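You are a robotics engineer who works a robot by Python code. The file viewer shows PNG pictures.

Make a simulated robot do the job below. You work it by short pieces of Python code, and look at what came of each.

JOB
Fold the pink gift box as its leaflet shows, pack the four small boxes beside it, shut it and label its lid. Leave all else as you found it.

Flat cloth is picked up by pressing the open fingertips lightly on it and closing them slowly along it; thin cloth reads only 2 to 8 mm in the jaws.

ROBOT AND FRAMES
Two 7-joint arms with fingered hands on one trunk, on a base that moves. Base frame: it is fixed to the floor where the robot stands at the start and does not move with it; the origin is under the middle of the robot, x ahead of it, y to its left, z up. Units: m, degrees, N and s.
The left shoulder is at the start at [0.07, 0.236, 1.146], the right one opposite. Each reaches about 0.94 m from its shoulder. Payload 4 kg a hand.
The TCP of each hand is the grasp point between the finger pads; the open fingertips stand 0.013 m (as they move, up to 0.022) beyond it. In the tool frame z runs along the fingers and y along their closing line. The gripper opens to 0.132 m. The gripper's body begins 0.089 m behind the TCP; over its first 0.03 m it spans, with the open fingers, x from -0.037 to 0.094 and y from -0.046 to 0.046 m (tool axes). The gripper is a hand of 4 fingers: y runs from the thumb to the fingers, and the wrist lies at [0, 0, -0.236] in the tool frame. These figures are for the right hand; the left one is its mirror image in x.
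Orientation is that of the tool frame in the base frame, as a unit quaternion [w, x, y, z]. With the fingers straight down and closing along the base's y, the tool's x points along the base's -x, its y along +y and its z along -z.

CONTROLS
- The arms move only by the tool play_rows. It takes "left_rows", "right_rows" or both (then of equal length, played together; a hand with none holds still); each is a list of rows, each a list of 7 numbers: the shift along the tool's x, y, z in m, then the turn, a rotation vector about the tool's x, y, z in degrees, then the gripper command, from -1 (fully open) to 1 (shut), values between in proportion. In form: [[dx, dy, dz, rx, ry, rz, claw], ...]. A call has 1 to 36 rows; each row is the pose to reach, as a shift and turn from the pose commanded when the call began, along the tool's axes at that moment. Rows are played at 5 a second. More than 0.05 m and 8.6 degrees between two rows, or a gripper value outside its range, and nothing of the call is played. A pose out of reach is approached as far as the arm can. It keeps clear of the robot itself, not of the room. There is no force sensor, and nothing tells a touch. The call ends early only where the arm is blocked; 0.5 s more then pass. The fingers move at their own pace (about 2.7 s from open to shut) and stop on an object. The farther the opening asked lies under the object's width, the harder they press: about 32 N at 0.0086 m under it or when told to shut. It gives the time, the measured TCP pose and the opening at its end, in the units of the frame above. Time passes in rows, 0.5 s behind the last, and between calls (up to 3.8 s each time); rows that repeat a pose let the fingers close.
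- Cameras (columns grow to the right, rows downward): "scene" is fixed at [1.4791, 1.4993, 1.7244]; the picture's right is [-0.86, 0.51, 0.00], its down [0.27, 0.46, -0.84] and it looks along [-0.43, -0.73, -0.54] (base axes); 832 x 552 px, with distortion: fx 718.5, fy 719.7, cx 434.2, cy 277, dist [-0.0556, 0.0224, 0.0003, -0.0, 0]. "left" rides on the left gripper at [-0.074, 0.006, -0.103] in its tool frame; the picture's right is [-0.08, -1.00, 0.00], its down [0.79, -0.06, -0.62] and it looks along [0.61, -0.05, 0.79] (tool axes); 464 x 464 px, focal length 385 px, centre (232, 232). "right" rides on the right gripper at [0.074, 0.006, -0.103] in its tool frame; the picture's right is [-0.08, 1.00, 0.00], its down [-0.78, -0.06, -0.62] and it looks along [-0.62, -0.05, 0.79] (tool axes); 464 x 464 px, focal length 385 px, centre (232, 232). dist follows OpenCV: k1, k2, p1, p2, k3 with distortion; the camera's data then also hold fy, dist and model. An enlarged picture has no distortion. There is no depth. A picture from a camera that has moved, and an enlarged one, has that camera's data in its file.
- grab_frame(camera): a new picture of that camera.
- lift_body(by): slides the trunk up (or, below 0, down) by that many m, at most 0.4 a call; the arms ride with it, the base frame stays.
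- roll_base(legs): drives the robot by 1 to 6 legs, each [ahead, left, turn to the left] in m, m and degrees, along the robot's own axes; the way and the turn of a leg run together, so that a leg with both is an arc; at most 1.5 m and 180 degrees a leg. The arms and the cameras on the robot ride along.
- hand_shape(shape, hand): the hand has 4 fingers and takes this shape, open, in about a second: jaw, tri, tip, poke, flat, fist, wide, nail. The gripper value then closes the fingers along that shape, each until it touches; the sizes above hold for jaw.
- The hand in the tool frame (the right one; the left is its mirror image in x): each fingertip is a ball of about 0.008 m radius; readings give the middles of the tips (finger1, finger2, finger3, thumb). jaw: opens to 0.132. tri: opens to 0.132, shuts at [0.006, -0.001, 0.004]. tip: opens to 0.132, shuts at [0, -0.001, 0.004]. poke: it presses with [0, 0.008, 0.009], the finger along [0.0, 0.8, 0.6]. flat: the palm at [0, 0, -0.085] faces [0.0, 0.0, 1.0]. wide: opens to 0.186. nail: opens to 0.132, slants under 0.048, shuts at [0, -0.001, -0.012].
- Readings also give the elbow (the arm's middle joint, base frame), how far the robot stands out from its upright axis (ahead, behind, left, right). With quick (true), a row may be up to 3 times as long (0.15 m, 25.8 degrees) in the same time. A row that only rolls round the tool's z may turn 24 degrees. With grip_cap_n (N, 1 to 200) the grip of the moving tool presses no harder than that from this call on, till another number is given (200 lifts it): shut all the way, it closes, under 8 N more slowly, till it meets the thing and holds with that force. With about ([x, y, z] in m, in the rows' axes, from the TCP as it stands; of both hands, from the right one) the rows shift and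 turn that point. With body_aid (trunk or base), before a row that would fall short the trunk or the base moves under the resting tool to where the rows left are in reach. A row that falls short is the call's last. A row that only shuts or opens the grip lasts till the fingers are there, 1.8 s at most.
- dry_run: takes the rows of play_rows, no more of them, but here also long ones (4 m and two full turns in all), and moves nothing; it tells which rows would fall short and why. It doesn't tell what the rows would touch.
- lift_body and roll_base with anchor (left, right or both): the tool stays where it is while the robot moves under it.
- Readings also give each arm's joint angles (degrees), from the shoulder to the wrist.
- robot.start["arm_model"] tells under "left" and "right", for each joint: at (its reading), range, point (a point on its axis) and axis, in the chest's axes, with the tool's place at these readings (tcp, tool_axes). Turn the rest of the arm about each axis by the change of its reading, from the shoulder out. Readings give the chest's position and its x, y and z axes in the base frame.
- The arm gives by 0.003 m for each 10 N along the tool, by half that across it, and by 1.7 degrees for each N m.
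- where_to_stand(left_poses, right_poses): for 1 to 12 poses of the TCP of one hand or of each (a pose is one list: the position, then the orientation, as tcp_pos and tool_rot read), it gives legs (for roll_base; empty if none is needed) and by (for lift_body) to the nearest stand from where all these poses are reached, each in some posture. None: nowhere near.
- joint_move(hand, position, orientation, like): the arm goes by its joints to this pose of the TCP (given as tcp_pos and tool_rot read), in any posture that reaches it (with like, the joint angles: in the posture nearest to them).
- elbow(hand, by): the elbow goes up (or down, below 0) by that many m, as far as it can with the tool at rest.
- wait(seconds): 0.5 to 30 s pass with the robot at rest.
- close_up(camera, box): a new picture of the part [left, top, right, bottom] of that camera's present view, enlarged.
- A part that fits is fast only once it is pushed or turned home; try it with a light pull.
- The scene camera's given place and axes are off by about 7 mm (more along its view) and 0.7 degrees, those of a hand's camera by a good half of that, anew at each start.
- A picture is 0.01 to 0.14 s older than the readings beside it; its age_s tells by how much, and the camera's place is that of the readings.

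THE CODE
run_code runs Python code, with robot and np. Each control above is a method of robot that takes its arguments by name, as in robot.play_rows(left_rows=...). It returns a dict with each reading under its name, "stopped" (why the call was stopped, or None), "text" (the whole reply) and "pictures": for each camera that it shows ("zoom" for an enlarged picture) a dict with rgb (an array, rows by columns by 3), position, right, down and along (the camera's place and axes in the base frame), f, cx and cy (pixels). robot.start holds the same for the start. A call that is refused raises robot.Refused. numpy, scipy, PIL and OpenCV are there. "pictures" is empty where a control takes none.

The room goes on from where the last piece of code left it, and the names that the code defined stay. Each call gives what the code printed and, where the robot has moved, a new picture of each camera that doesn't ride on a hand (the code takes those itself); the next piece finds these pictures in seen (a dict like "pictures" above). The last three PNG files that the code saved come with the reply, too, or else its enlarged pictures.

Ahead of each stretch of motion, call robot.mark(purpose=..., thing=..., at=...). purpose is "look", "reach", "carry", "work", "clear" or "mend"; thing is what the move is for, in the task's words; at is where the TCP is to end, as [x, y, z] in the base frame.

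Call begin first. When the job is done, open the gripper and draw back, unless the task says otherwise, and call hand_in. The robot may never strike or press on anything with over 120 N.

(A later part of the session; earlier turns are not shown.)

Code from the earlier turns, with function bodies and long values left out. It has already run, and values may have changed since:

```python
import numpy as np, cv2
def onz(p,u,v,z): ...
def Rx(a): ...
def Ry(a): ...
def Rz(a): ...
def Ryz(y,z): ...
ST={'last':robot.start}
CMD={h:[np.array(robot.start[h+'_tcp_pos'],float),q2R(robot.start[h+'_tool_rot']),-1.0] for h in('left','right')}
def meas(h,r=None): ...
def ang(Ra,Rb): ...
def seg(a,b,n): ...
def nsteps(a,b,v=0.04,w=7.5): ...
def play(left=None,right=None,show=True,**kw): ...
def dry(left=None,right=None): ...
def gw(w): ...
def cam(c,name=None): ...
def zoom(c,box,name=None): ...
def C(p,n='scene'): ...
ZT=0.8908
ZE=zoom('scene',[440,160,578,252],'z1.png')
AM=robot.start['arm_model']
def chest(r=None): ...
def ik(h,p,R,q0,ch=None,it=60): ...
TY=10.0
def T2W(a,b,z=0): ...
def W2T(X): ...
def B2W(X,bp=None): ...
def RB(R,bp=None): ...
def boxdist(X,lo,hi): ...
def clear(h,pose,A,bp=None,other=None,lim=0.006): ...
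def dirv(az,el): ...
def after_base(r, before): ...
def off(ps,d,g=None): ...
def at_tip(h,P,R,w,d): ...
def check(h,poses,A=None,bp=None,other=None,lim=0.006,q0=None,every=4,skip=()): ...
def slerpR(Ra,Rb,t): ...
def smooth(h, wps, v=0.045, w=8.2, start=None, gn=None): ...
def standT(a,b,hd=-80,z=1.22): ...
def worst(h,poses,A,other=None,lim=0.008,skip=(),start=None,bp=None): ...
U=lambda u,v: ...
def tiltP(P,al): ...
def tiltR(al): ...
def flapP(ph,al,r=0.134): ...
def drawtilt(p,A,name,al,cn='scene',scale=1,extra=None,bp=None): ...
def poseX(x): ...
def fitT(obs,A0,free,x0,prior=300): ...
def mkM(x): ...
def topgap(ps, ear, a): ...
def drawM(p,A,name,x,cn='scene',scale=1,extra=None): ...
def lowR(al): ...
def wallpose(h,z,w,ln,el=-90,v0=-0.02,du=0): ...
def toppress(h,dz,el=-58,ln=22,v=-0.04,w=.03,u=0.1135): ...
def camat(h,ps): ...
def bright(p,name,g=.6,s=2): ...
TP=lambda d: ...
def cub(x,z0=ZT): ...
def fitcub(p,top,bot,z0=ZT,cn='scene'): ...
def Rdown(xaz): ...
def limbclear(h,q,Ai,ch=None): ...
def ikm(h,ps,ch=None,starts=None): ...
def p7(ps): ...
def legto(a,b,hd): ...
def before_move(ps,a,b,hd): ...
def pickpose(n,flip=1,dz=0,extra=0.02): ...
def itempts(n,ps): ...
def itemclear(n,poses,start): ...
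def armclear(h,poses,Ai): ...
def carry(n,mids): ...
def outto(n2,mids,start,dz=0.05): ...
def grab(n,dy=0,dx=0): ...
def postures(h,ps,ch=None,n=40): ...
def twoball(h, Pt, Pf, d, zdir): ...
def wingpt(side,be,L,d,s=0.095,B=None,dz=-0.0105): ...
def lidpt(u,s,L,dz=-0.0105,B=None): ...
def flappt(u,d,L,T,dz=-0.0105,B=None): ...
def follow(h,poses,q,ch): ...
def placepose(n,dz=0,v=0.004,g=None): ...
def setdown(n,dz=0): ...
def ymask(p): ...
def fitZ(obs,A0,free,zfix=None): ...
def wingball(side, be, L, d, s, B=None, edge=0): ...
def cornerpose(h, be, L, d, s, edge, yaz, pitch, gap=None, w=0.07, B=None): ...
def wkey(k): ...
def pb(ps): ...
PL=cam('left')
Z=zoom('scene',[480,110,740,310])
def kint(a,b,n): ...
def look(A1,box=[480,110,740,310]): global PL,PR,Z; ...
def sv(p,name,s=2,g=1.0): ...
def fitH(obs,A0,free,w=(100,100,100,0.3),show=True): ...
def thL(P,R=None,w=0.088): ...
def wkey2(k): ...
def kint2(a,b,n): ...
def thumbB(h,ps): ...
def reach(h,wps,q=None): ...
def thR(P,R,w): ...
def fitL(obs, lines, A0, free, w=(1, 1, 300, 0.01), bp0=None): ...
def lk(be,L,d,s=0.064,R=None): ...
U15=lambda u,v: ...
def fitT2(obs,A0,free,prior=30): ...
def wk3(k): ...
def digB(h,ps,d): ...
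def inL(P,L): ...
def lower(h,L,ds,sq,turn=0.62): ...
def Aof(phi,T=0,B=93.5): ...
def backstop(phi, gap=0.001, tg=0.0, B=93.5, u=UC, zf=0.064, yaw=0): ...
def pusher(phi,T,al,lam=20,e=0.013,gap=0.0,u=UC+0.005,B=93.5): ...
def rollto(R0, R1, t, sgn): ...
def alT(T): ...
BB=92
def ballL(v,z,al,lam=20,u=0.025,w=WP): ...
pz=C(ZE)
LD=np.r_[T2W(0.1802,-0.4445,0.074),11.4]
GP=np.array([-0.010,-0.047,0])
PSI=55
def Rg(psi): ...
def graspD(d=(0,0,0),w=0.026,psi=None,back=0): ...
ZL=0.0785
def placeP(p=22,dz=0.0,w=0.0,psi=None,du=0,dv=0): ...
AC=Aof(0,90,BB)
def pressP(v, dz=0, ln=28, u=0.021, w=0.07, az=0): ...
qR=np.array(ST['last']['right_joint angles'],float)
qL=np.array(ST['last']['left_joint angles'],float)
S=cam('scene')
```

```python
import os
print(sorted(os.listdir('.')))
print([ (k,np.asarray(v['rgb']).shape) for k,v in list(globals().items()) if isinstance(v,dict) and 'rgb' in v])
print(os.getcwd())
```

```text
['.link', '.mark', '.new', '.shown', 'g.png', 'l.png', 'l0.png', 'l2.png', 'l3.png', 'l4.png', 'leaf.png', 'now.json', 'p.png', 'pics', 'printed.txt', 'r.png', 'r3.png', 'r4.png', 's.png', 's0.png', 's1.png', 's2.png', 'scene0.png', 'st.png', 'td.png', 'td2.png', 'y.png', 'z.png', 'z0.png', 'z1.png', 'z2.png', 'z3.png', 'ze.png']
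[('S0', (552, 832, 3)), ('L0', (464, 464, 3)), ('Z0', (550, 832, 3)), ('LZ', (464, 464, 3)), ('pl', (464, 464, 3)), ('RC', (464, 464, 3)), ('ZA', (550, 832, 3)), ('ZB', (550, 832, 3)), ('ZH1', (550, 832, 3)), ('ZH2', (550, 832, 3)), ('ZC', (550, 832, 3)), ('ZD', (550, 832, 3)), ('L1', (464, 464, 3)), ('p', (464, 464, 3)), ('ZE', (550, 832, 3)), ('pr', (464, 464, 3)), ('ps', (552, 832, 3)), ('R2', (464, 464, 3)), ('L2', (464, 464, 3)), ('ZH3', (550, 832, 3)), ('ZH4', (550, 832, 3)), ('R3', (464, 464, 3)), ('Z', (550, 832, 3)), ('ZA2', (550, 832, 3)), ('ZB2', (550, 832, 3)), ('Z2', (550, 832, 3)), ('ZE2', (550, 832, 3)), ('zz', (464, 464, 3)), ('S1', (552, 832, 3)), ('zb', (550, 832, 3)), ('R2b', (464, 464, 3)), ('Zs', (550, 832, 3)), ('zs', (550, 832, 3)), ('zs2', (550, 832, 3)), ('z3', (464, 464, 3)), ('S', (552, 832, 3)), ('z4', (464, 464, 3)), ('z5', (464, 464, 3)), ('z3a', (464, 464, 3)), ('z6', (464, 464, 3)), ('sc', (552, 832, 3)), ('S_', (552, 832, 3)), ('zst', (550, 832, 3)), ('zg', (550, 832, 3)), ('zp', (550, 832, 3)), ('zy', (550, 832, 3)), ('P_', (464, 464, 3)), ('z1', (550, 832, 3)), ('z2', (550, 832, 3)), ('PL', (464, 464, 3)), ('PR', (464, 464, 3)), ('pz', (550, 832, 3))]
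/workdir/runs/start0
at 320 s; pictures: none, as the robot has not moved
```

View /workdir/runs/start0/leaf.png

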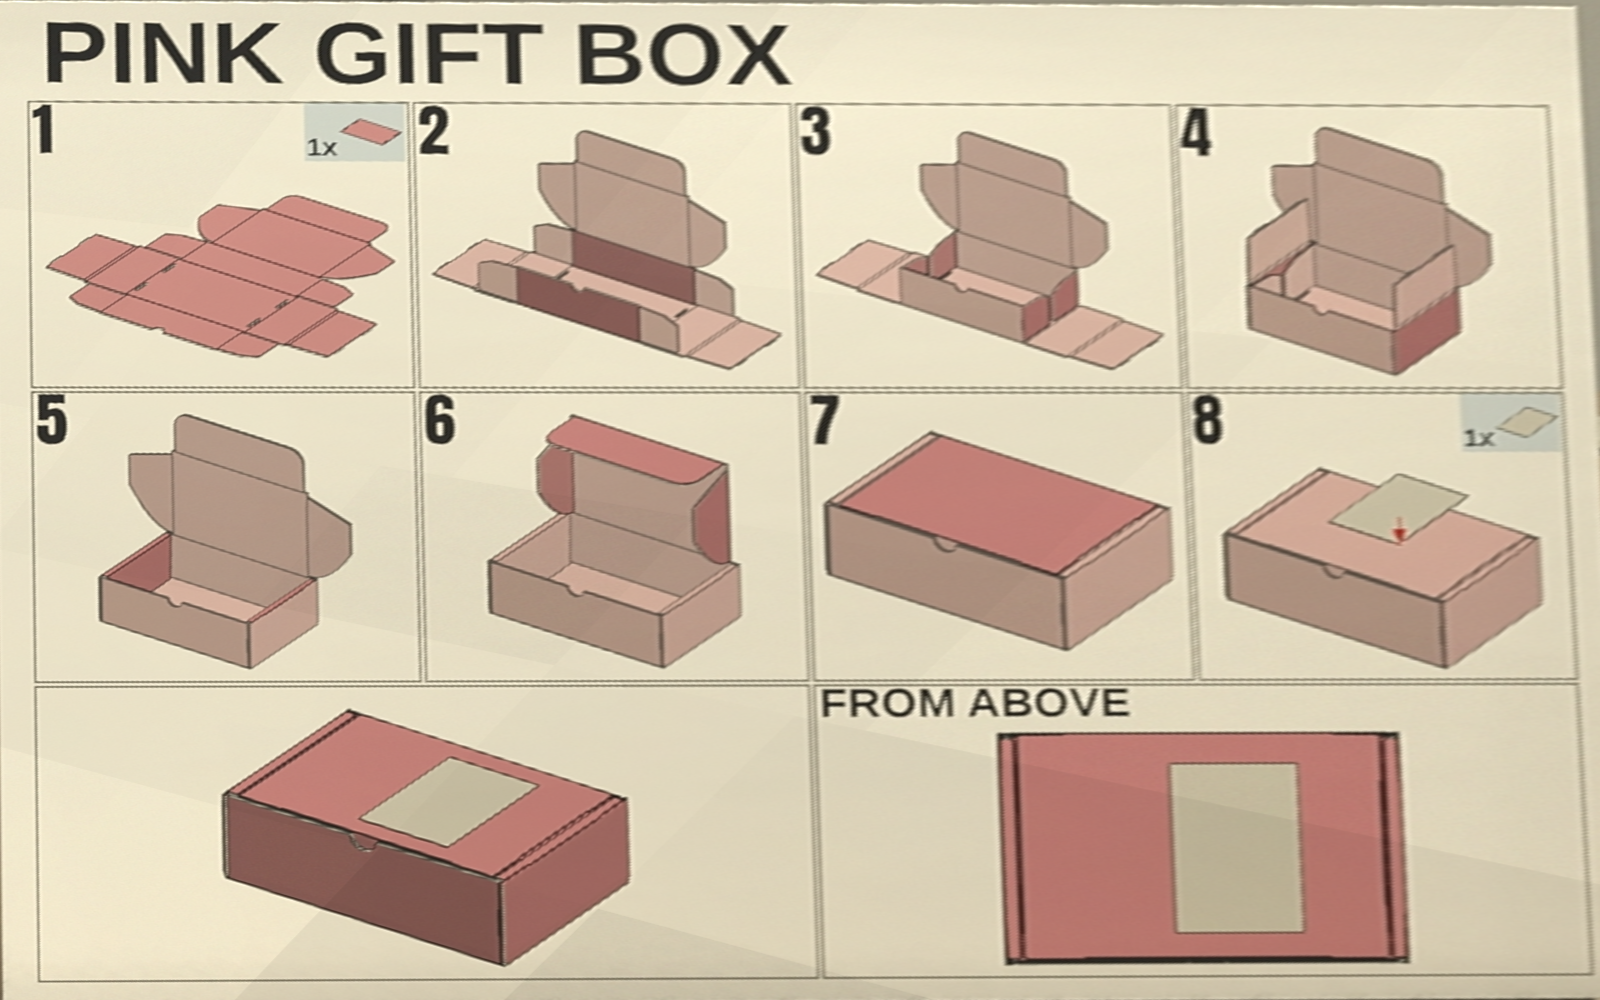

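View /workdir/runs/start0/ze.png

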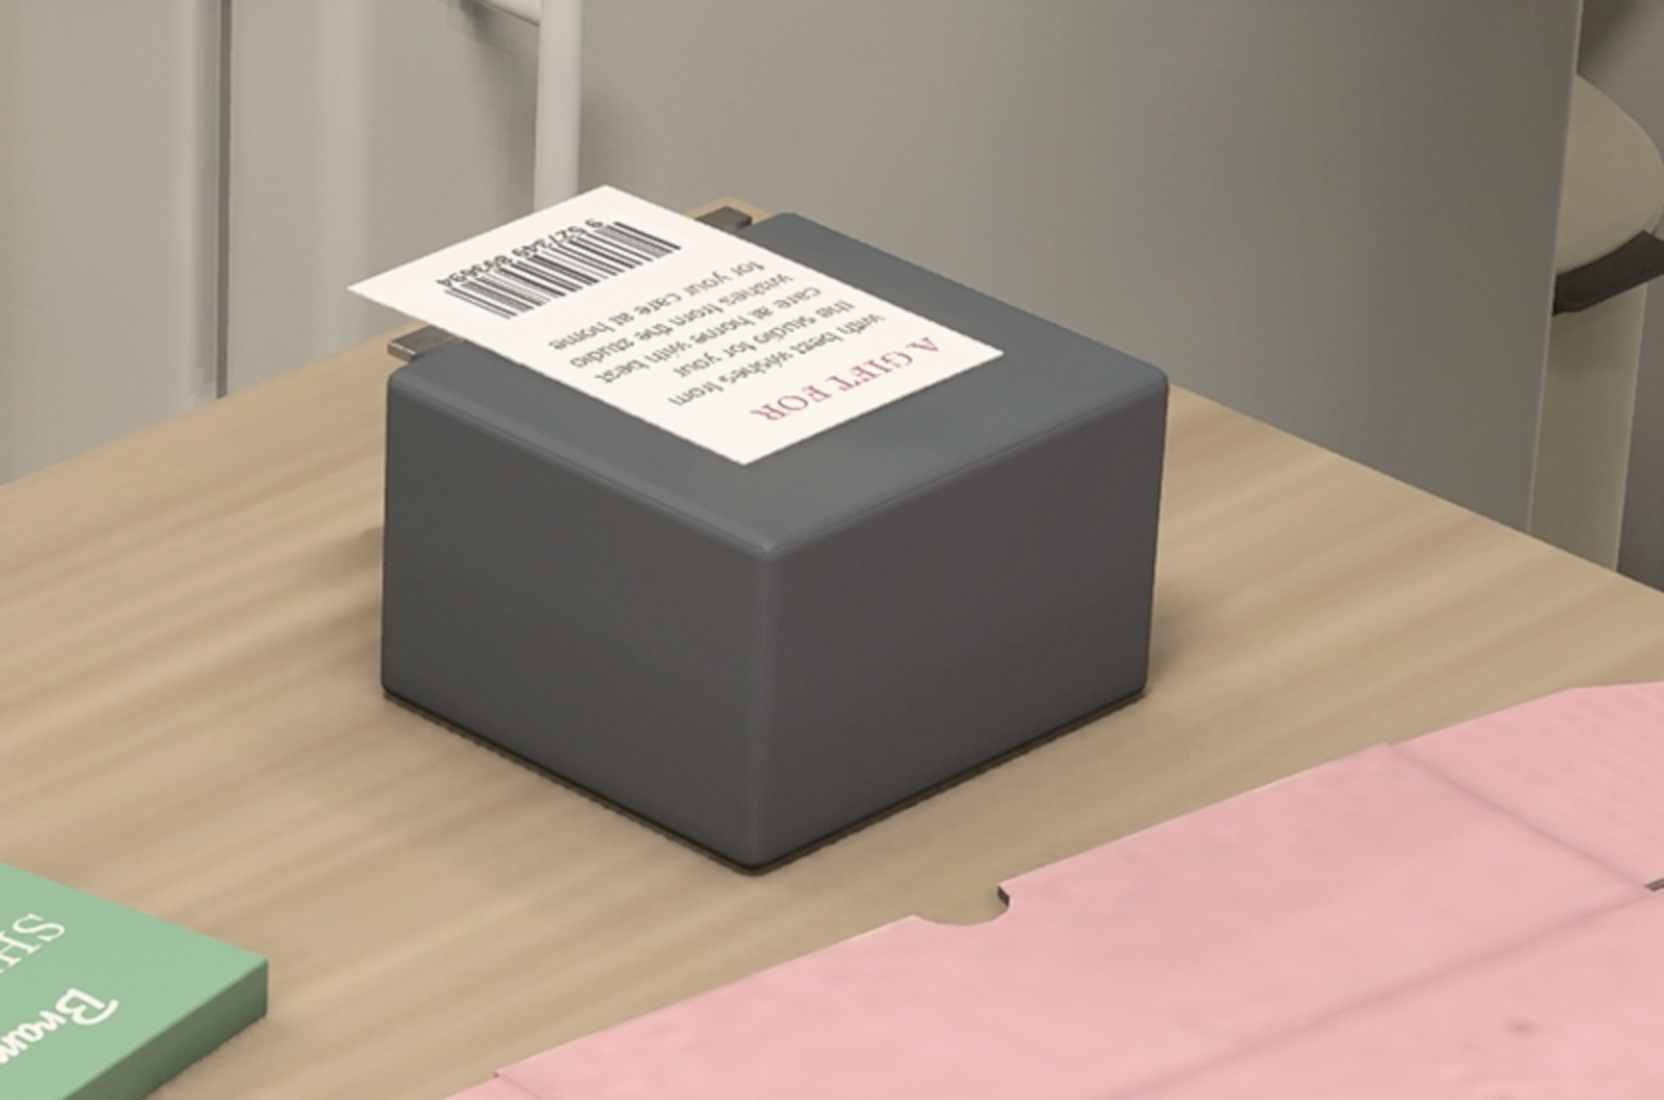

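```python
print(AM['left']['range']); print(AM['right']['range'])
def pressL(u,v,dz=0,az=-90,ln=20,w=0.0,sg=1):
    # left hand leaning ln from the vertical, pointing towards azimuth az; sg=+1: fingers on the upper side, -1: fingers on the lower side
    z=dirv(az,ln-90); y=sg*dirv(az,ln)
    return at_tip('left',B2W((u,v,ZL+0.008+dz)),RB(Ryz(y,z)),w,'f')
def margin(h,q):
    rg=np.array(AM[h]['range']); return np.minimum(q-rg[:,0],rg[:,1]-q).min()
for st in [(-0.45,-0.09,4),(-0.42,-0.04,-4)]:
  for cz in (1.23,1.32):
    ch=standT(*st,z=cz)
    for az in (-90,-60,-30,0):
      for ln in (10,25,40):
        s=''
        for sg in (1,-1):
            o=postures('left',pressL(0.021,0.04,az=az,ln=ln,sg=sg),ch,n=10); o2=postures('left',pressL(0.021,-0.05,az=az,ln=ln,sg=sg),ch,n=10)
            s+=' sg%d: %d/%d'%(sg,len(o),len(o2))
        print(st,cz,az,ln,s)
```

```text
[[-66.0, 170.0], [-23.0, 147.0], [-147.0, 147.0], [2.0, 144.0], [-84.0, 84.0], [-115.0, 115.0], [-172.0, 172.0]]
[[-66.0, 170.0], [-23.0, 147.0], [-147.0, 147.0], [2.0, 144.0], [-84.0, 84.0], [-115.0, 115.0], [-172.0, 172.0]]
(-0.45, -0.09, 4) 1.23 -90 10  sg1: 1/2 sg-1: 0/1
(-0.45, -0.09, 4) 1.23 -90 25  sg1: 3/2 sg-1: 3/2
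(-0.45, -0.09, 4) 1.23 -90 40  sg1: 1/2 sg-1: 0/2
(-0.45, -0.09, 4) 1.23 -60 10  sg1: 1/1 sg-1: 1/1
(-0.45, -0.09, 4) 1.23 -60 25  sg1: 2/3 sg-1: 1/3
(-0.45, -0.09, 4) 1.23 -60 40  sg1: 4/2 sg-1: 2/1
(-0.45, -0.09, 4) 1.23 -30 10  sg1: 3/1 sg-1: 3/1
(-0.45, -0.09, 4) 1.23 -30 25  sg1: 4/4 sg-1: 3/0
(-0.45, -0.09, 4) 1.23 -30 40  sg1: 3/3 sg-1: 3/4
(-0.45, -0.09, 4) 1.23 0 10  sg1: 0/0 sg-1: 1/0
(-0.45, -0.09, 4) 1.23 0 25  sg1: 3/3 sg-1: 2/4
(-0.45, -0.09, 4) 1.23 0 40  sg1: 4/3 sg-1: 3/3
(-0.45, -0.09, 4) 1.32 -90 10  sg1: 5/1 sg-1: 4/0
(-0.45, -0.09, 4) 1.32 -90 25  sg1: 5/4 sg-1: 2/2
(-0.45, -0.09, 4) 1.32 -90 40  sg1: 2/4 sg-1: 4/3
(-0.45, -0.09, 4) 1.32 -60 10  sg1: 6/2 sg-1: 3/0
(-0.45, -0.09, 4) 1.32 -60 25  sg1: 3/4 sg-1: 3/3
(-0.45, -0.09, 4) 1.32 -60 40  sg1: 2/5 sg-1: 1/2
(-0.45, -0.09, 4) 1.32 -30 10  sg1: 4/2 sg-1: 3/1
(-0.45, -0.09, 4) 1.32 -30 25  sg1: 4/4 sg-1: 5/2
(-0.45, -0.09, 4) 1.32 -30 40  sg1: 1/2 sg-1: 6/2
(-0.45, -0.09, 4) 1.32 0 10  sg1: 4/1 sg-1: 5/1
(-0.45, -0.09, 4) 1.32 0 25  sg1: 2/3 sg-1: 3/3
(-0.45, -0.09, 4) 1.32 0 40  sg1: 3/5 sg-1: 3/4
(-0.42, -0.04, -4) 1.23 -90 10  sg1: 1/0 sg-1: 1/1
(-0.42, -0.04, -4) 1.23 -90 25  sg1: 1/0 sg-1: 1/2
(-0.42, -0.04, -4) 1.23 -90 40  sg1: 5/2 sg-1: 2/2
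(-0.42, -0.04, -4) 1.23 -60 10  sg1: 2/1 sg-1: 0/1
(-0.42, -0.04, -4) 1.23 -60 25  sg1: 2/1 sg-1: 1/3
(-0.42, -0.04, -4) 1.23 -60 40  sg1: 3/4 sg-1: 6/2
(-0.42, -0.04, -4) 1.23 -30 10  sg1: 1/2 sg-1: 1/1
(-0.42, -0.04, -4) 1.23 -30 25  sg1: 2/2 sg-1: 2/2
(-0.42, -0.04, -4) 1.23 -30 40  sg1: 4/1 sg-1: 3/4
(-0.42, -0.04, -4) 1.23 0 10  sg1: 1/1 sg-1: 1/3
(-0.42, -0.04, -4) 1.23 0 25  sg1: 3/3 sg-1: 4/4
(-0.42, -0.04, -4) 1.23 0 40  sg1: 3/2 sg-1: 0/5
(-0.42, -0.04, -4) 1.32 -90 10  sg1: 2/1 sg-1: 2/2
(-0.42, -0.04, -4) 1.32 -90 25  sg1: 3/1 sg-1: 4/2
(-0.42, -0.04, -4) 1.32 -90 40  sg1: 1/2 sg-1: 3/2
(-0.42, -0.04, -4) 1.32 -60 10  sg1: 3/3 sg-1: 5/3
(-0.42, -0.04, -4) 1.32 -60 25  sg1: 3/2 sg-1: 5/2
(-0.42, -0.04, -4) 1.32 -60 40  sg1: 2/3 sg-1: 3/3
(-0.42, -0.04, -4) 1.32 -30 10  sg1: 1/1 sg-1: 4/4
(-0.42, -0.04, -4) 1.32 -30 25  sg1: 3/3 sg-1: 2/5
(-0.42, -0.04, -4) 1.32 -30 40  sg1: 4/2 sg-1: 4/4
(-0.42, -0.04, -4) 1.32 0 10  sg1: 4/1 sg-1: 2/3
(-0.42, -0.04, -4) 1.32 0 25  sg1: 4/4 sg-1: 3/2
(-0.42, -0.04, -4) 1.32 0 40  sg1: 3/6 sg-1: 4/4
at 320 s; pictures: none, as the robot has not moved
```

```python
def rel2now(ps,st,cz):
    p=before_move(ps,*st); return (p[0]+[0,0,chest()[0][2]-cz],p[1],p[2])
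def follow2(h,poses,q,ch):
    m=0;cur=poses[0];mg=99;qs=[]
    for ps_ in poses[1:]:
        for p in seg(cur,ps_,max(2,nsteps(cur,ps_,0.04,8))):
            q,e,pts=ik(h,p[0],p[1],q,ch); m=max(m,e); mg=min(mg,margin(h,q))
        cur=ps_; qs.append(np.round(q).astype(int))
    return m,mg,qs,q
qL=np.array(ST['last']['left_joint angles']); qR=np.array(ST['last']['right_joint angles'])
for st in [(-0.45,-0.09,4),(-0.42,-0.04,-4),(-0.40,-0.12,0),(-0.40,-0.16,6)]:
  for cz in (1.23,1.30):
    ch=standT(*st,z=cz)
    preR=off(graspD(back=0.06),(0,0,0.12))
    m,mg,qs,q=follow2('right',[tuple(CMD['right']),off(tuple(CMD['right']),(0,0.01,0.06)),rel2now(preR,st,cz)],qR,None)
    m2,mg2,qs2,q=follow2('right',[preR,graspD(back=0.04),graspD(),graspD((0,0,0.06)),placeP(dz=0.03),placeP(),placeP(p=12)],q,ch)
    print(st,cz,'R %.4f %.0f | %.4f %.0f'%(m,mg,m2,mg2),qs[-1],qs2[1],qs2[-2])
    for az,ln,sg in [(-90,0,-1),(-90,0,1),(-90,10,1),(-90,20,1),(-60,20,1),(0,25,1),(0,25,-1)]:
        P=lambda u,v,dz=0:pressL(u,v,dz,az,ln,0,sg)
        pre=P(0.021,0.08,0.10); n0=rel2now(pre,st,cz); c=tuple(CMD['left']); best=None
        for sgn in (1,-1):
            mid=[(c[0]+(n0[0]-c[0])*t,rollto(c[1],n0[1],t,sgn)[0],0) for t in (0.33,0.66,1)]
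            m,mg,qs,q=follow2('left',[c]+mid,qL,None)
            if m>0.003: continue
            m2,mg2,qs2,q=follow2('left',[pre,P(.021,.045),P(.021,-.05),P(0,.05),P(.045,-.05)],q,ch)
            print('    L',az,ln,sg,'roll %.0f'%rollto(c[1],n0[1],1,sgn)[1],'%.4f %.0f | %.4f %.0f'%(m,mg,m2,mg2),qs2[0],qs2[1])
```

```text
(-0.45, -0.09, 4) 1.23 R 0.0001 19 | 0.0003 34 [ 49  74 -59  76  -5  64  72] [ 46  61 -65  64  -2  63  64] [ 58  58 -70 108 -16  -3  59]
    L -90 0 1 roll -181 0.0003 2 | 0.0392 2 [ 105  -18 -137   30  -75   52   45] [ 113  -21 -144   46  -45   56   79]
    L -90 10 1 roll -182 0.0002 2 | 0.0157 2 [ 104   -5 -117   40  -75   37   44] [ 105  -21 -138   30  -58   58   63]
    L -90 20 1 roll -182 0.0003 4 | 0.0002 3 [ 100    5 -105   47  -72   32   44] [ 100  -12 -112   31  -70   40   47]
    L -60 20 1 roll -209 0.0003 2 | 0.0001 5 [ 95  14 -90  66 -73   8  80] [ 96   0 -91  54 -72   8  83]
    L 0 25 1 roll -262 0.0000 2 | 0.0001 5 [ 101    8 -100   78  -75  -11  157] [ 101   -8 -100   63  -75   -8  157]
    L 0 25 -1 roll -82 0.0000 8 | 0.0002 10 [ 106    6 -107   76  -69   -4  -23] [ 104  -10 -107   59  -71   -1  -22]
(-0.45, -0.09, 4) 1.3 R 0.0001 19 | 0.0003 39 [ 43  69 -57  69  -6  67  65] [ 44  53 -66  51  -4  69  57] [ 49  54 -69 103 -11  -1  51]
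    L -90 0 -1 roll -1 0.0002 4 | 0.0426 2 [ 103  -17 -145   41  -54   51 -115] [ 109  -17 -145   53  -34   46  -94]
    L -90 0 1 roll -181 0.0002 2 | 0.0405 2 [  97  -17 -133   27  -73   43   45] [ 105  -21 -144   43  -45   50   77]
    L -90 10 1 roll -182 0.0003 2 | 0.0175 2 [  95   -4 -112   37  -74   28   42] [  98  -21 -138   30  -53   52   65]
    L -90 20 1 roll -182 0.0003 2 | 0.0003 4 [ 91   5 -98  43 -73  23  38] [  91  -15 -109   23  -70   34   41]
    L -60 20 1 roll -209 0.0003 2 | 0.0001 5 [ 85  14 -84  63 -73  -1  75] [ 86   0 -86  51 -71  -1  77]
    L 0 25 1 roll -262 0.0000 2 | 0.0001 5 [ 90   9 -96  76 -73 -20 152] [ 90  -7 -97  60 -73 -19 153]
    L 0 25 -1 roll -82 0.0000 12 | 0.0002 10 [  98    6 -108   74  -65  -10  -24] [  97  -10 -108   58  -67   -7  -23]
(-0.42, -0.04, -4) 1.23 R 0.0001 19 | 0.0003 37 [ 63  60 -60  57 -46  71  41] [ 58  48 -65  46 -38  72  36] [ 43  47 -45 104 -35   0  48]
    L -90 0 -1 roll -9 0.0001 10 | 0.0195 2 [ 114   -7 -135   57  -60   46 -109] [ 113  -19 -141   47  -51   54  -99]
    L -90 0 1 roll -189 0.0001 3 | 0.0204 3 [ 110   -2 -123   54  -74   36   60] [ 113  -17 -140   49  -53   52   79]
    L -90 10 1 roll -189 0.0000 2 | 0.0002 4 [ 105    9 -109   61  -74   27   59] [ 104   -9 -114   40  -74   34   59]
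    L -90 20 1 roll -189 0.0003 2 | 0.0002 5 [ 98  18 -97  66 -73  21  57] [ 98   3 -98  52 -72  23  59]
    L -60 20 1 roll -216 0.0003 2 | 0.0001 5 [ 95  23 -90  80 -73   4  93] [ 96   8 -91  67 -72   4  95]
    L 0 25 1 roll -270 0.0000 2 | 0.0083 2 [ 104   12 -103   87  -77  -11  169] [ 102   -4 -101   69  -78   -9  168]
    L 0 25 -1 roll -90 0.0000 5 | 0.0001 7 [ 107   10 -107   84  -73   -6  -11] [ 106   -6 -107   67  -73   -2  -12]
(-0.42, -0.04, -4) 1.3 R 0.0001 19 | 0.0003 20 [ 61  56 -66  50 -42  76  36] [ 58  38 -75  27 -29  83  35] [ 34  42 -41  98 -34   2  38]
    L -90 0 -1 roll -9 0.0001 14 | 0.0203 3 [ 107   -6 -135   56  -57   39 -108] [ 105  -19 -141   45  -51   47  -99]
    L -90 0 1 roll -189 0.0000 2 | 0.0207 5 [ 100   -1 -117   51  -74   25   58] [ 104  -17 -137   45  -57   44   75]
    L -90 10 1 roll -189 0.0003 2 | 0.0002 4 [  95   10 -103   59  -73   17   56] [  95   -9 -108   37  -73   24   55]
    L -90 20 1 roll -189 0.0002 2 | 0.0002 6 [ 88  18 -91  63 -72  12  52] [ 89   3 -93  49 -71  14  53]
    L -60 20 1 roll -216 0.0003 2 | 0.0001 6 [ 84  23 -84  77 -72  -5  88] [ 85   8 -86  65 -71  -6  90]
    L 0 25 1 roll -270 0.0000 2 | 0.0001 2 [  95   12 -102   85  -74  -19  167] [  94   -4 -102   67  -74  -16  166]
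    L 0 25 -1 roll -90 0.0000 8 | 0.0001 11 [ 100   10 -109   83  -68  -13  -12] [  98   -6 -109   65  -70   -9  -13]
(-0.4, -0.12, 0) 1.23 R 0.0001 19 | 0.0000 27 [ 54  78 -70  88   5  58  77] [ 49  64 -76  77   9  56  69] [ 64  55 -81 116 -11 -10  61]
    L -90 0 -1 roll -5 0.0001 15 | 0.0002 7 [ 118    3 -131   73  -60   38 -108] [ 115  -12 -131   58  -61   44 -106]
    L -90 0 1 roll -185 0.0000 2 | 0.0002 5 [ 111    8 -117   70  -74   28   62] [ 109   -8 -118   55  -75   33   63]
    L -90 10 1 roll -185 0.0000 2 | 0.0002 5 [ 106   18 -107   75  -73   23   60] [ 105    4 -107   64  -73   25   64]
    L -90 20 1 roll -186 0.0003 3 | 0.0001 6 [ 99  26 -97  78 -72  21  57] [ 99  13 -97  70 -71  20  62]
    L -60 20 1 roll -212 0.0003 3 | 0.0000 6 [ 96  30 -91  90 -72   5  92] [ 96  17 -91  82 -72   3  98]
    L 0 25 1 roll -266 0.0000 2 | 0.0073 2 [ 103   20 -101   99  -78  -13  169] [100   5 -96  85 -81 -14 170]
    L 0 25 -1 roll -86 0.0000 5 | 0.0000 8 [ 109   18 -107   97  -72   -8  -11] [ 107    3 -106   84  -73   -6   -8]
(-0.4, -0.12, 0) 1.3 R 0.0000 19 | 0.0000 31 [ 46  73 -68  82   6  60  71] [ 43  57 -73  67   8  61  63] [ 55  53 -81 110  -5  -7  52]
    L -90 0 -1 roll -5 0.0000 17 | 0.0002 7 [ 111    3 -131   72  -57   31 -108] [ 107  -12 -131   57  -59   38 -105]
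    L -90 0 1 roll -185 0.0000 2 | 0.0002 5 [ 102    9 -113   68  -74   19   61] [ 100   -7 -114   53  -75   23   61]
    L -90 10 1 roll -185 0.0000 3 | 0.0002 6 [  96   18 -103   73  -73   15   57] [  95    4 -103   61  -73   16   60]
    L -90 20 1 roll -186 0.0002 2 | 0.0001 6 [ 88  26 -91  75 -72  12  52] [ 88  13 -91  67 -71  11  56]
    L -60 20 1 roll -212 0.0003 2 | 0.0000 5 [ 84  30 -84  88 -72  -5  87] [ 84  16 -85  80 -72  -7  92]
    L 0 25 1 roll -266 0.0000 2 | 0.0000 3 [  95   20 -102   97  -74  -21  167] [ 92   5 -98  84 -78 -22 169]
    L 0 25 -1 roll -86 0.0000 9 | 0.0000 12 [ 101   18 -109   95  -68  -15  -12] [ 100    3 -108   83  -70  -13   -9]
(-0.4, -0.16, 6) 1.23 R 0.0000 19 | 0.0001 21 [ 69  88 -94  98  20  51  83] [  60   72 -100   86   32   47   80] [  78   59 -100  121    0  -17   65]
    L -90 0 -1 roll 1 0.0001 14 | 0.0002 4 [ 118   -1 -132   71  -58   40 -112] [ 116  -15 -131   58  -60   45 -109]
    L -90 0 1 roll -179 0.0000 2 | 0.0002 5 [ 111    4 -117   67  -74   29   57] [ 109  -11 -118   54  -75   34   59]
    L -90 10 1 roll -180 0.0000 2 | 0.0003 5 [ 106   13 -108   71  -73   25   54] [ 105    0 -107   61  -73   27   59]
    L -90 20 1 roll -180 0.0003 2 | 0.0001 5 [100  21 -98  73 -73  23  51] [ 99   9 -97  67 -71  22  57]
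    L -60 20 1 roll -207 0.0003 2 | 0.0000 5 [ 95  27 -89  86 -73   6  86] [ 95  14 -89  80 -73   4  93]
    L 0 25 1 roll -260 0.0000 2 | 0.0000 3 [ 104   18 -101   98  -75  -12  164] [ 103    4 -100   87  -77  -11  169]
    L 0 25 -1 roll -80 0.0000 7 | 0.0000 10 [ 108   17 -107   96  -70   -8  -16] [ 107    2 -105   85  -72   -6  -12]
(-0.4, -0.16, 6) 1.3 R 0.0000 19 | 0.0001 26 [ 56  82 -91  91  28  53  82] [ 48  64 -93  75  36  51  79] [  68   56 -100  115    8  -14   57]
    L -90 0 -1 roll 1 0.0000 16 | 0.0002 4 [ 111   -1 -132   70  -55   33 -111] [ 108  -15 -132   57  -57   39 -108]
    L -90 0 1 roll -179 0.0000 2 | 0.0002 5 [ 101    5 -113   65  -74   20   55] [ 100  -10 -114   51  -75   24   57]
    L -90 10 1 roll -180 0.0000 2 | 0.0003 5 [  96   14 -103   69  -73   16   52] [  96    1 -103   59  -73   17   56]
    L -90 20 1 roll -180 0.0003 3 | 0.0001 6 [ 90  21 -93  70 -72  15  46] [ 89   9 -93  64 -71  14  52]
    L -60 20 1 roll -207 0.0003 3 | 0.0000 6 [ 85  27 -86  84 -72  -2  81] [ 85  14 -86  78 -71  -4  87]
    L 0 25 1 roll -260 0.0000 2 | 0.0000 5 [ 93  19 -99  96 -74 -22 160] [ 92   4 -98  85 -76 -21 165]
    L 0 25 -1 roll -80 0.0000 11 | 0.0000 14 [ 101   16 -109   94  -66  -15  -18] [  99    2 -107   83  -69  -13  -13]
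at 320 s; pictures: none, as the robot has not moved
```

```python
c=tuple(CMD['right'])
rows=[off(c,(0,0.002,0.008)),off(c,(-0.002,0.008,0.032)),off(c,(-0.012,0.012,0.065))]
r=dry(right=rows)
print(worst('right',rows,AC,other=tuple(CMD['left']),lim=0.004))
```

```text
every row is in reach
right fingertips at the last pose, as now bent (base frame): [[0.482, 0.523, 1.023], [0.505, 0.523, 1.023], [0.528, 0.524, 1.024], [0.506, 0.437, 1.042]]
{'f1tip/B': (3.0, -0.8), 'f2tip/B': (3.0, -0.8), 'f3tip/B': (3.0, -0.8), 'thtip/L': (-1.0, -0.8)}
at 320 s; pictures: scene
```

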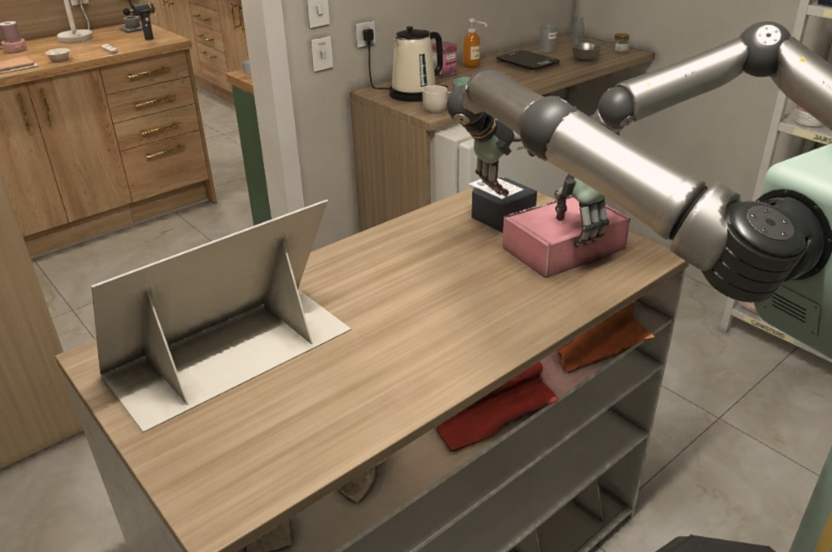

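```python
robot.mark(purpose='clear',thing='pink gift box lid',at=[float(x) for x in rows[-1][0]])
play(right=rows)
look(AC); sv(Z,'z0.png',1.5); sv(PL,'l0.png',2)
```

```text
t=321.5 stopped=None
 left p=[0.5767 0.3211 1.0673] err=[-0.2  3.7  2.5] 0.5deg w=0.0900 j=[108.0, 17.5, -124.3, 46.2, -38.3, 59.6, -125.3] el=[0.7826, 0.6886, 1.3226]
 right p=[0.506  0.48   1.0361] err=[ 1.4 -0.3 -1.7] 0.4deg w=0.0717 j=[124.8, -1.2, -121.2, 83.6, -61.4, 26.4, -3.3] el=[0.2636, 0.7, 1.4185]
L [array([ 0.1155, -0.1309,  0.1369]), array([ 0.1149, -0.1087,  0.1344]), array([ 0.115 , -0.0858,  0.1311]), array([ 0.0322, -0.1017,  0.2034])]
R [array([-0.0132,  0.0967,  0.1269]), array([0.0092, 0.0969, 0.1266]), array([0.0327, 0.0974, 0.1281]), array([0.0099, 0.0113, 0.1456])]
at 322 s; pictures: scene, z.png, z0.png, l0.png
```

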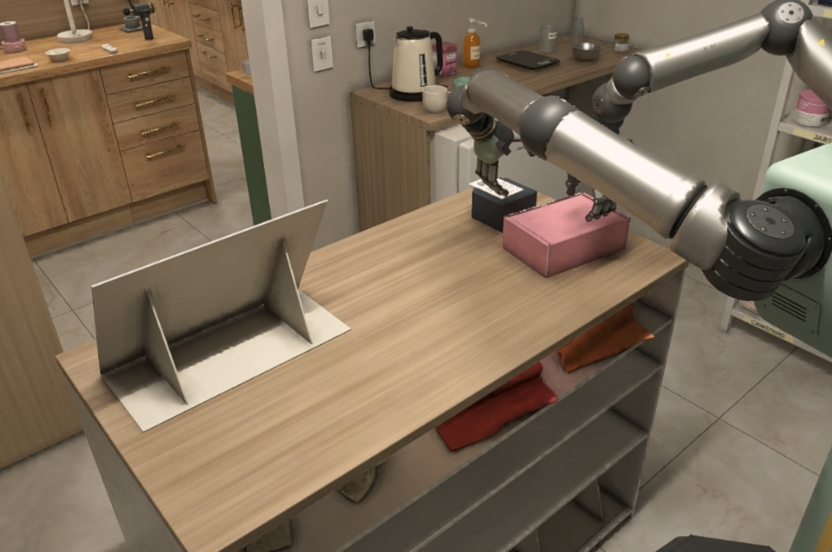

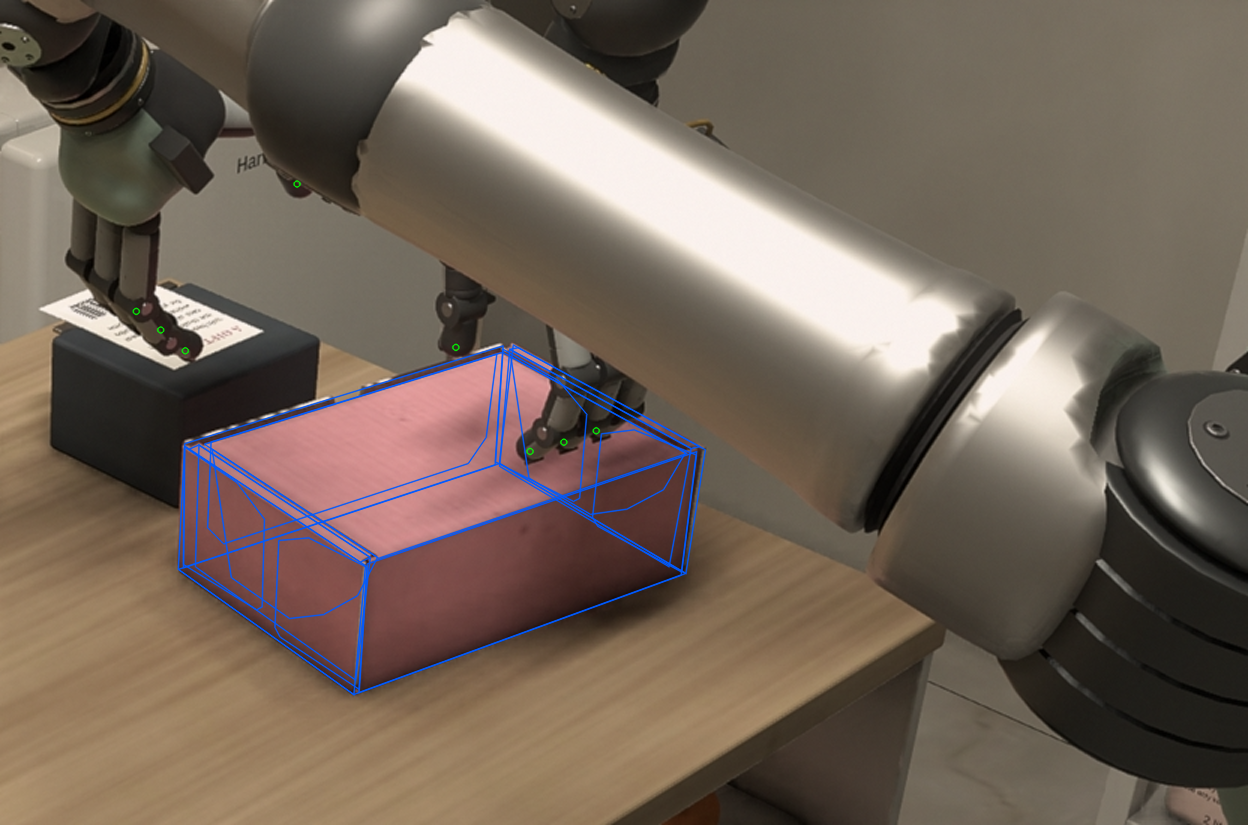

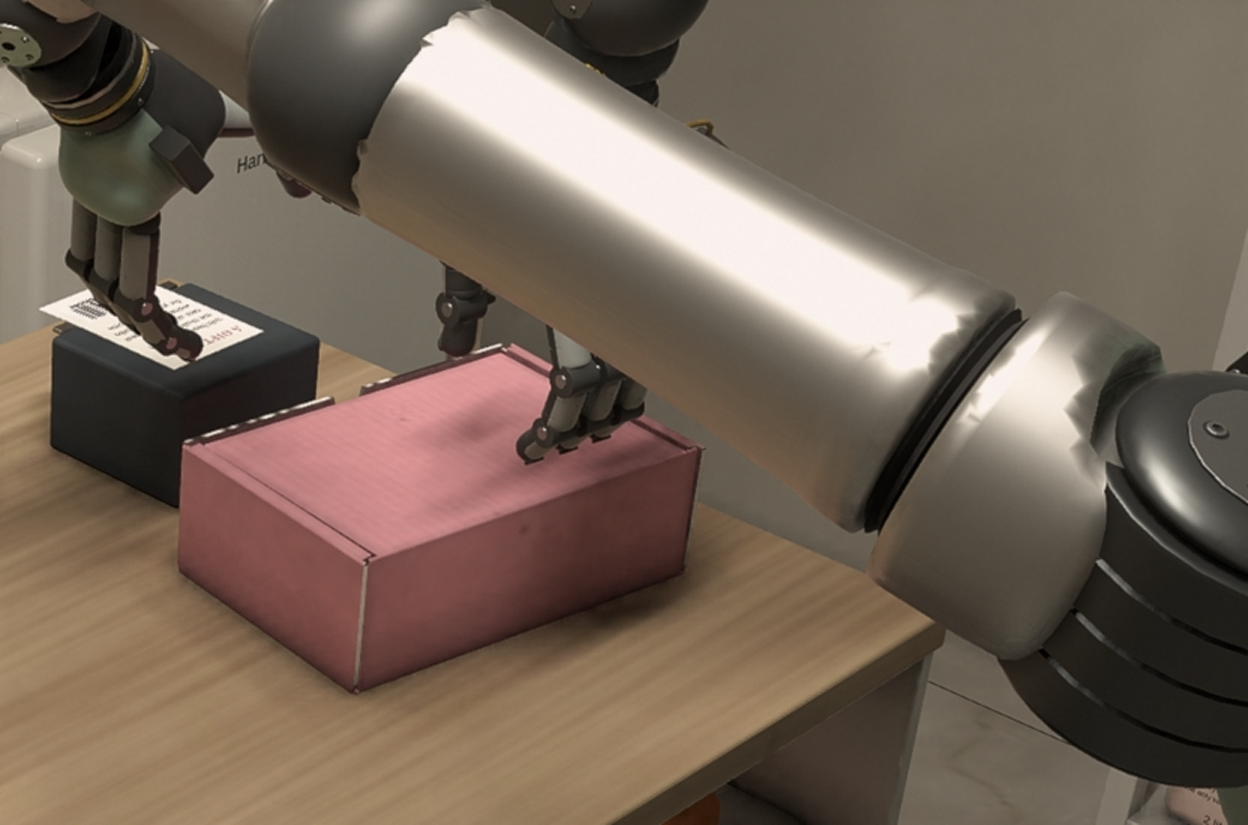

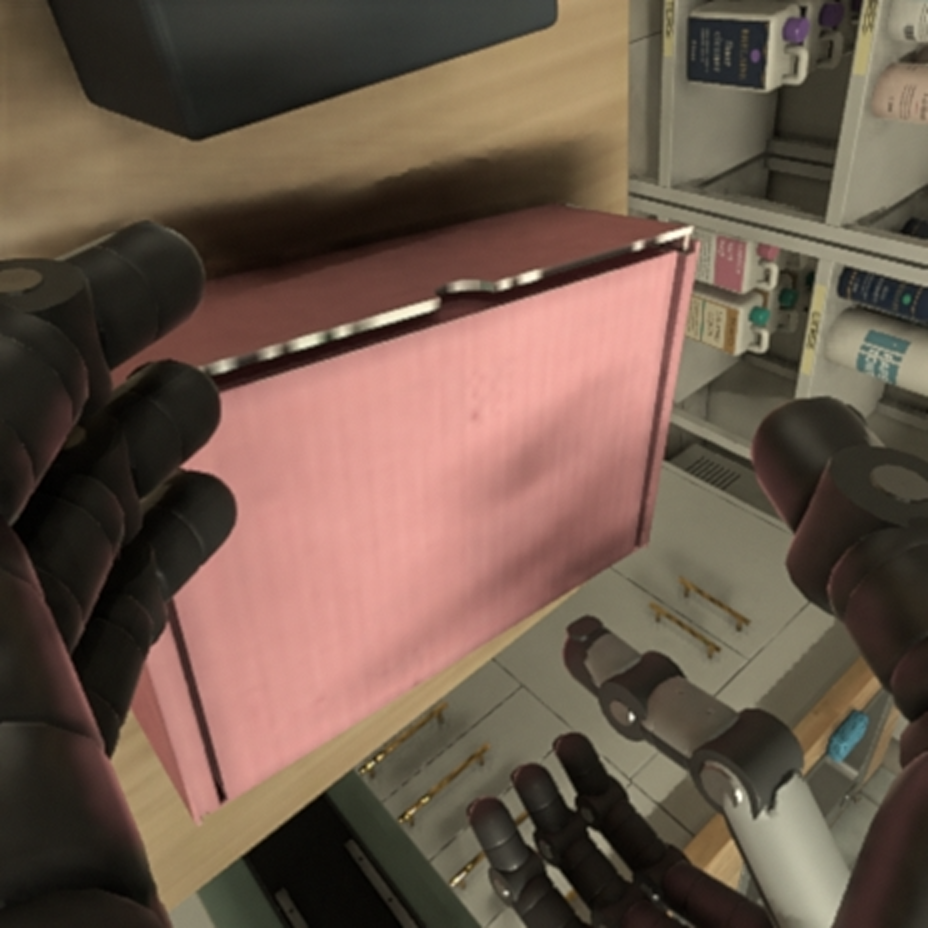

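```python
STD=(-0.41,-0.12,0)
def arcpts(p0,p1,n=20):
    # T-frame (a,b,world heading) along a constant-twist leg
    (a0,b0,h0),(a1,b1,h1)=p0,p1; d=Rz(-(h0-TY))@np.array([a1-a0,b1-b0,0]); dh=h1-h0
    k=1 if abs(dh)<1e-6 else np.radians(dh/2)/np.sin(np.radians(dh/2)); e=Rz(-dh/2)@d*k; out=[]
    for t in np.linspace(0,1,n):
        kk=1 if abs(dh*t)<1e-6 else np.sin(np.radians(dh*t/2))/np.radians(dh*t/2)
        x=Rz(h0-TY)@Rz(dh*t/2)@e*t*kk; out.append((a0+x[0],b0+x[1],h0+dh*t))
    return out,[float(e[0]),float(e[1]),float(dh)]
def gap(a,b,h):
    E=np.array([(x,y,0) for x in np.linspace(-.29,.25,28) for y in (-.28,.28)]+[(x,y,0) for x in (-.29,.25) for y in np.linspace(-.28,.28,29)])@Rz(h-TY).T+[a,b,0]
    return boxdist(E,(0,-.59,-1),(1.2,0,1)).min(),E[:,1].max(),E[:,0].min()
x,y,h=ST['last']['robot x, y, heading']; t=W2T((x,y,0)); P0=(t[0],t[1],h)
for mids in ([],[(-0.05,0.43,-75)],[(-0.12,0.40,-64)],[(-0.22,0.33,-48)]):
    K=[P0]+mids+[STD]; g=[];L=[]
    for a_,b_ in zip(K,K[1:]):
        pts,leg=arcpts(a_,b_); g+=[gap(*p) for p in pts]; L.append(np.round(leg,3))
    g=np.array(g); print(mids,g[:,0].min().round(3),g[:,1].max().round(3),g[:,2].min().round(3),L)
print(gap(*P0))
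preR=off(graspD(back=0.07,w=0.036),(0,0,0.09))
PLf=lambda u,v,dz=0,w=0:pressL(u,v,dz,-90,0,w,-1)
preL=PLf(0.06,0.05,0.10)
nR=before_move(preR,*STD); nL=before_move(preL,*STD); print(nR[0],nL[0],CMD['left'][0],CMD['right'][0],ang(nL[1],CMD['left'][1]),ang(nR[1],CMD['right'][1]))
rR=smooth('right',[nR]); rL=smooth('left',[(CMD['left'][0]+[0.01,0.03,0.012],slerpR(CMD['left'][1],nL[1],0.3),None),nL],v=0.02,w=4)
print(len(rR),len(rL))
dry(left=rL,right=rR)
n=max(len(rR),len(rL)); 
check('right',rR,AC,other=rL,lim=0.03); check('left',rL,AC,other=rR,lim=0.03)
```

```text
[] 0.09 0.757 -0.757 [array([ 0.06, -0.95, 87.5 ])]
[(-0.05, 0.43, -75)] 0.122 0.757 -0.784 [array([ 0.009, -0.302, 12.5  ]), array([ 0.174, -0.685, 75.   ])]
[(-0.12, 0.4, -64)] 0.121 0.758 -0.779 [array([ 0.005, -0.376, 23.5  ]), array([ 0.14 , -0.612, 64.   ])]
[(-0.22, 0.33, -48)] 0.12 0.767 -0.774 [array([ 0.   , -0.492, 39.5  ]), array([ 0.097, -0.494, 48.   ])]
(np.float64(0.1482477280992226), np.float64(0.7567226208843092), np.float64(-0.05848141565124637))
[0.1426 0.4483 1.0555] [0.5352 0.4095 1.0865] [0.5769 0.3174 1.0648] [0.5046 0.4803 1.0378] 39.82467306403146 138.3667008252224
17 10
every row is in reach
left fingertips at the last pose, as now bent (base frame): [[0.589, 0.393, 1.083], [0.588, 0.416, 1.083], [0.586, 0.439, 1.083], [0.48, 0.409, 1.085]]
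right fingertips at the last pose, as now bent (base frame): [[0.157, 0.468, 1.099], [0.149, 0.447, 1.099], [0.14, 0.426, 1.099], [0.147, 0.448, 1.01]]
r 0 [ 123    5 -120   85  -60   28   -2]  []
r 4 [ 116   31 -115   88  -54   37    5]  []
r 8 [ 105   51 -108   86  -46   48   15]  []
r 12 [ 85  66 -94  84 -30  59  35]  []
r 16 [ 50  75 -68  84   5  60  75]  []
l 0 [ 110   16 -127   47  -40   59 -126]  []
l 4 [ 119   11 -134   56  -50   55 -123]  []
l 8 [ 124   -2 -140   57  -60   57 -119]  []
l 9 [ 124   -7 -142   55  -62   59 -119]  []
at 322 s; pictures: scene
```

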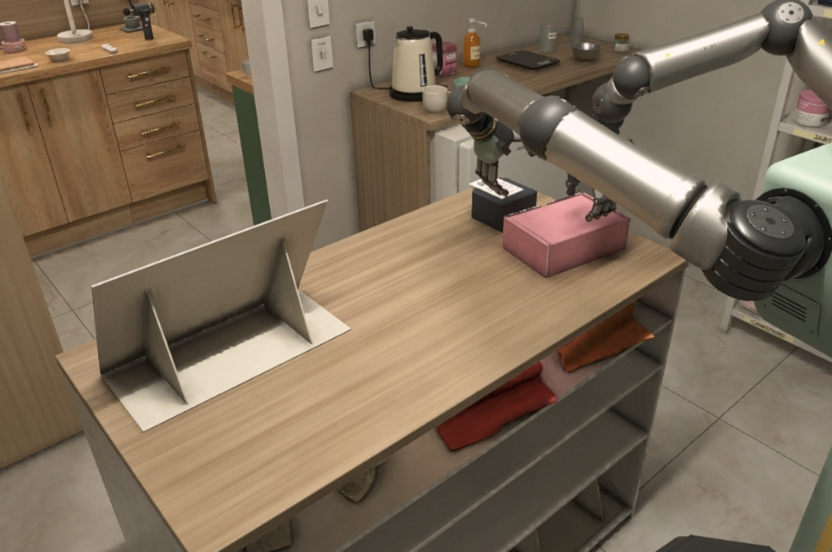

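```python
nL=(nL[0],nL[1],gw(0.09))
rL=seg(tuple(CMD['left']),nL,14)
robot.mark(purpose='reach',thing='label',at=[float(x) for x in nR[0]])
play(left=rL,right=rR)
K=[P0,(-0.12,0.40,-64),STD]; legs=[]; pts=[]
for a_,b_ in zip(K,K[1:]):
    p_,leg=arcpts(a_,b_,6); legs.append(leg); pts+=p_
x,y,h=ST['last']['robot x, y, heading']
X=np.array([meas('right')[0],meas('right')[0]-0.236*meas('right')[1][:,2],ST['last']['right_elbow'],meas('left')[0],ST['last']['left_elbow']])
for a_,b_,h_ in pts:
    p=T2W(a_,b_); print(np.round([p[0],p[1],h_],2),np.round((X-[x,y,0])@Rz(h_-h).T+[p[0],p[1],0],2).tolist())
print(legs)
```

```text
t=326.1 stopped=None
 left p=[0.5346 0.4128 1.0885] err=[-0.6  3.3  2. ] 0.4deg w=0.0900 j=[125.3, -6.3, -142.1, 56.3, -61.1, 59.1, -117.6] el=[0.6425, 0.7097, 1.4117]
 right p=[0.144  0.4467 1.0542] err=[ 1.4 -1.6 -1.3] 0.2deg w=0.0365 j=[46.6, 74.8, -63.3, 84.1, 1.4, 59.8, 72.2] el=[-0.109, 0.8814, 1.163]
[  0.45   1.07 -87.5 ] [[0.14, 0.45, 1.05], [-0.08, 0.53, 1.05], [-0.11, 0.88, 1.16], [0.53, 0.41, 1.09], [0.64, 0.71, 1.41]]
[  0.37   1.06 -82.8 ] [[0.12, 0.42, 1.05], [-0.11, 0.48, 1.05], [-0.17, 0.83, 1.16], [0.51, 0.41, 1.09], [0.6, 0.72, 1.41]]
[  0.3    1.05 -78.1 ] [[0.1, 0.38, 1.05], [-0.13, 0.43, 1.05], [-0.22, 0.77, 1.16], [0.49, 0.41, 1.09], [0.55, 0.73, 1.41]]
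[  0.23   1.03 -73.4 ] [[0.08, 0.35, 1.05], [-0.15, 0.38, 1.05], [-0.27, 0.71, 1.16], [0.47, 0.41, 1.09], [0.5, 0.73, 1.41]]
[  0.16   1.   -68.7 ] [[0.07, 0.32, 1.05], [-0.17, 0.33, 1.05], [-0.31, 0.65, 1.16], [0.45, 0.41, 1.09], [0.46, 0.73, 1.41]]
[  0.09   0.97 -64.  ] [[0.06, 0.28, 1.05], [-0.18, 0.27, 1.05], [-0.35, 0.58, 1.16], [0.43, 0.4, 1.09], [0.41, 0.72, 1.41]]
[  0.09   0.97 -64.  ] [[0.06, 0.28, 1.05], [-0.18, 0.27, 1.05], [-0.35, 0.58, 1.16], [0.43, 0.4, 1.09], [0.41, 0.72, 1.41]]
[  0.     0.88 -51.2 ] [[0.12, 0.2, 1.05], [-0.1, 0.14, 1.05], [-0.34, 0.4, 1.16], [0.46, 0.41, 1.09], [0.37, 0.71, 1.41]]
[ -0.07   0.78 -38.4 ] [[0.21, 0.14, 1.05], [-0.0, 0.03, 1.05], [-0.29, 0.23, 1.16], [0.49, 0.41, 1.09], [0.33, 0.69, 1.41]]
[ -0.11   0.66 -25.6 ] [[0.3, 0.1, 1.05], [0.12, -0.06, 1.05], [-0.2, 0.08, 1.16], [0.51, 0.43, 1.09], [0.3, 0.66, 1.41]]
[ -0.12   0.53 -12.8 ] [[0.4, 0.08, 1.05], [0.26, -0.11, 1.05], [-0.09, -0.05, 1.16], [0.54, 0.44, 1.09], [0.28, 0.63, 1.41]]
[-0.11  0.41  0.  ] [[0.5, 0.08, 1.05], [0.41, -0.14, 1.05], [0.06, -0.16, 1.16], [0.55, 0.47, 1.09], [0.26, 0.59, 1.41]]
[[0.005051633888047935, -0.37578100063688813, 23.5], [0.13958007185934412, -0.6117969142025969, 64.0]]
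at 326 s; pictures: scene
```

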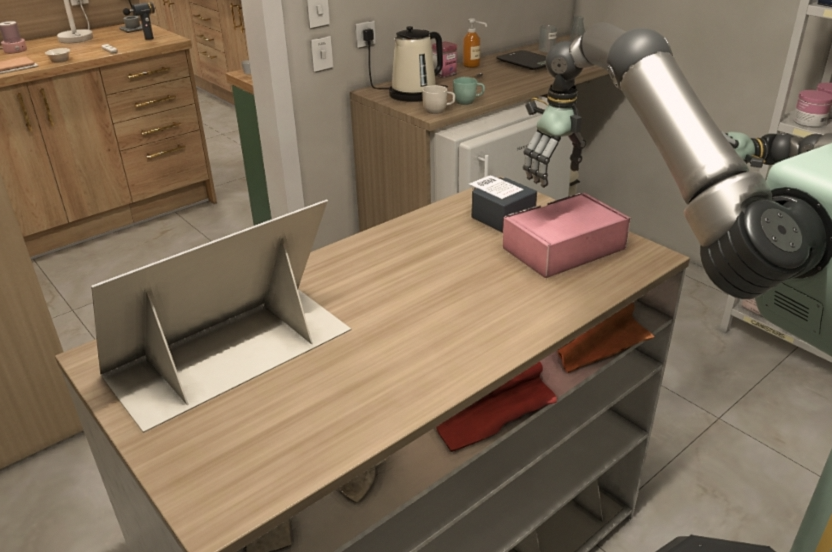

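```python
robot.mark(purpose='reach',thing='label',at=[float(x) for x in preR[0]])
b4=chest(); r=robot.roll_base(legs=legs); after_base(r,b4)
print(preR[0],preL[0]); print(r['chest position'])
PL=cam('left'); PR=cam('right'); Z=zoom('scene',[440,140,640,272])
sv(PL,'l.png',2); sv(PR,'r.png',2); sv(Z,'z.png',1.5)
```

```text
[-0.0899, 0.4102, 2.4] None
t=332.4 stopped=None
 left p=[0.5688 0.4935 1.0888] err=[0. 0. 0.] 0.0deg w=0.0900 j=[125.2, -6.4, -142.2, 56.2, -61.1, 59.1, -117.6] el=[0.266, 0.6042, 1.4082]
 right p=[0.5338 0.1047 1.0554] err=[0. 0. 0.] 0.0deg w=0.0363 j=[46.7, 74.7, -63.3, 84.0, 1.3, 59.8, 72.2] el=[0.0997, -0.144, 1.1627]
[0.5007 0.0769 1.0555] [0.5566 0.4674 1.0865]
[-0.0846, 0.4068, 1.2322]
at 332 s; pictures: scene, l.png, r.png, z.png
```

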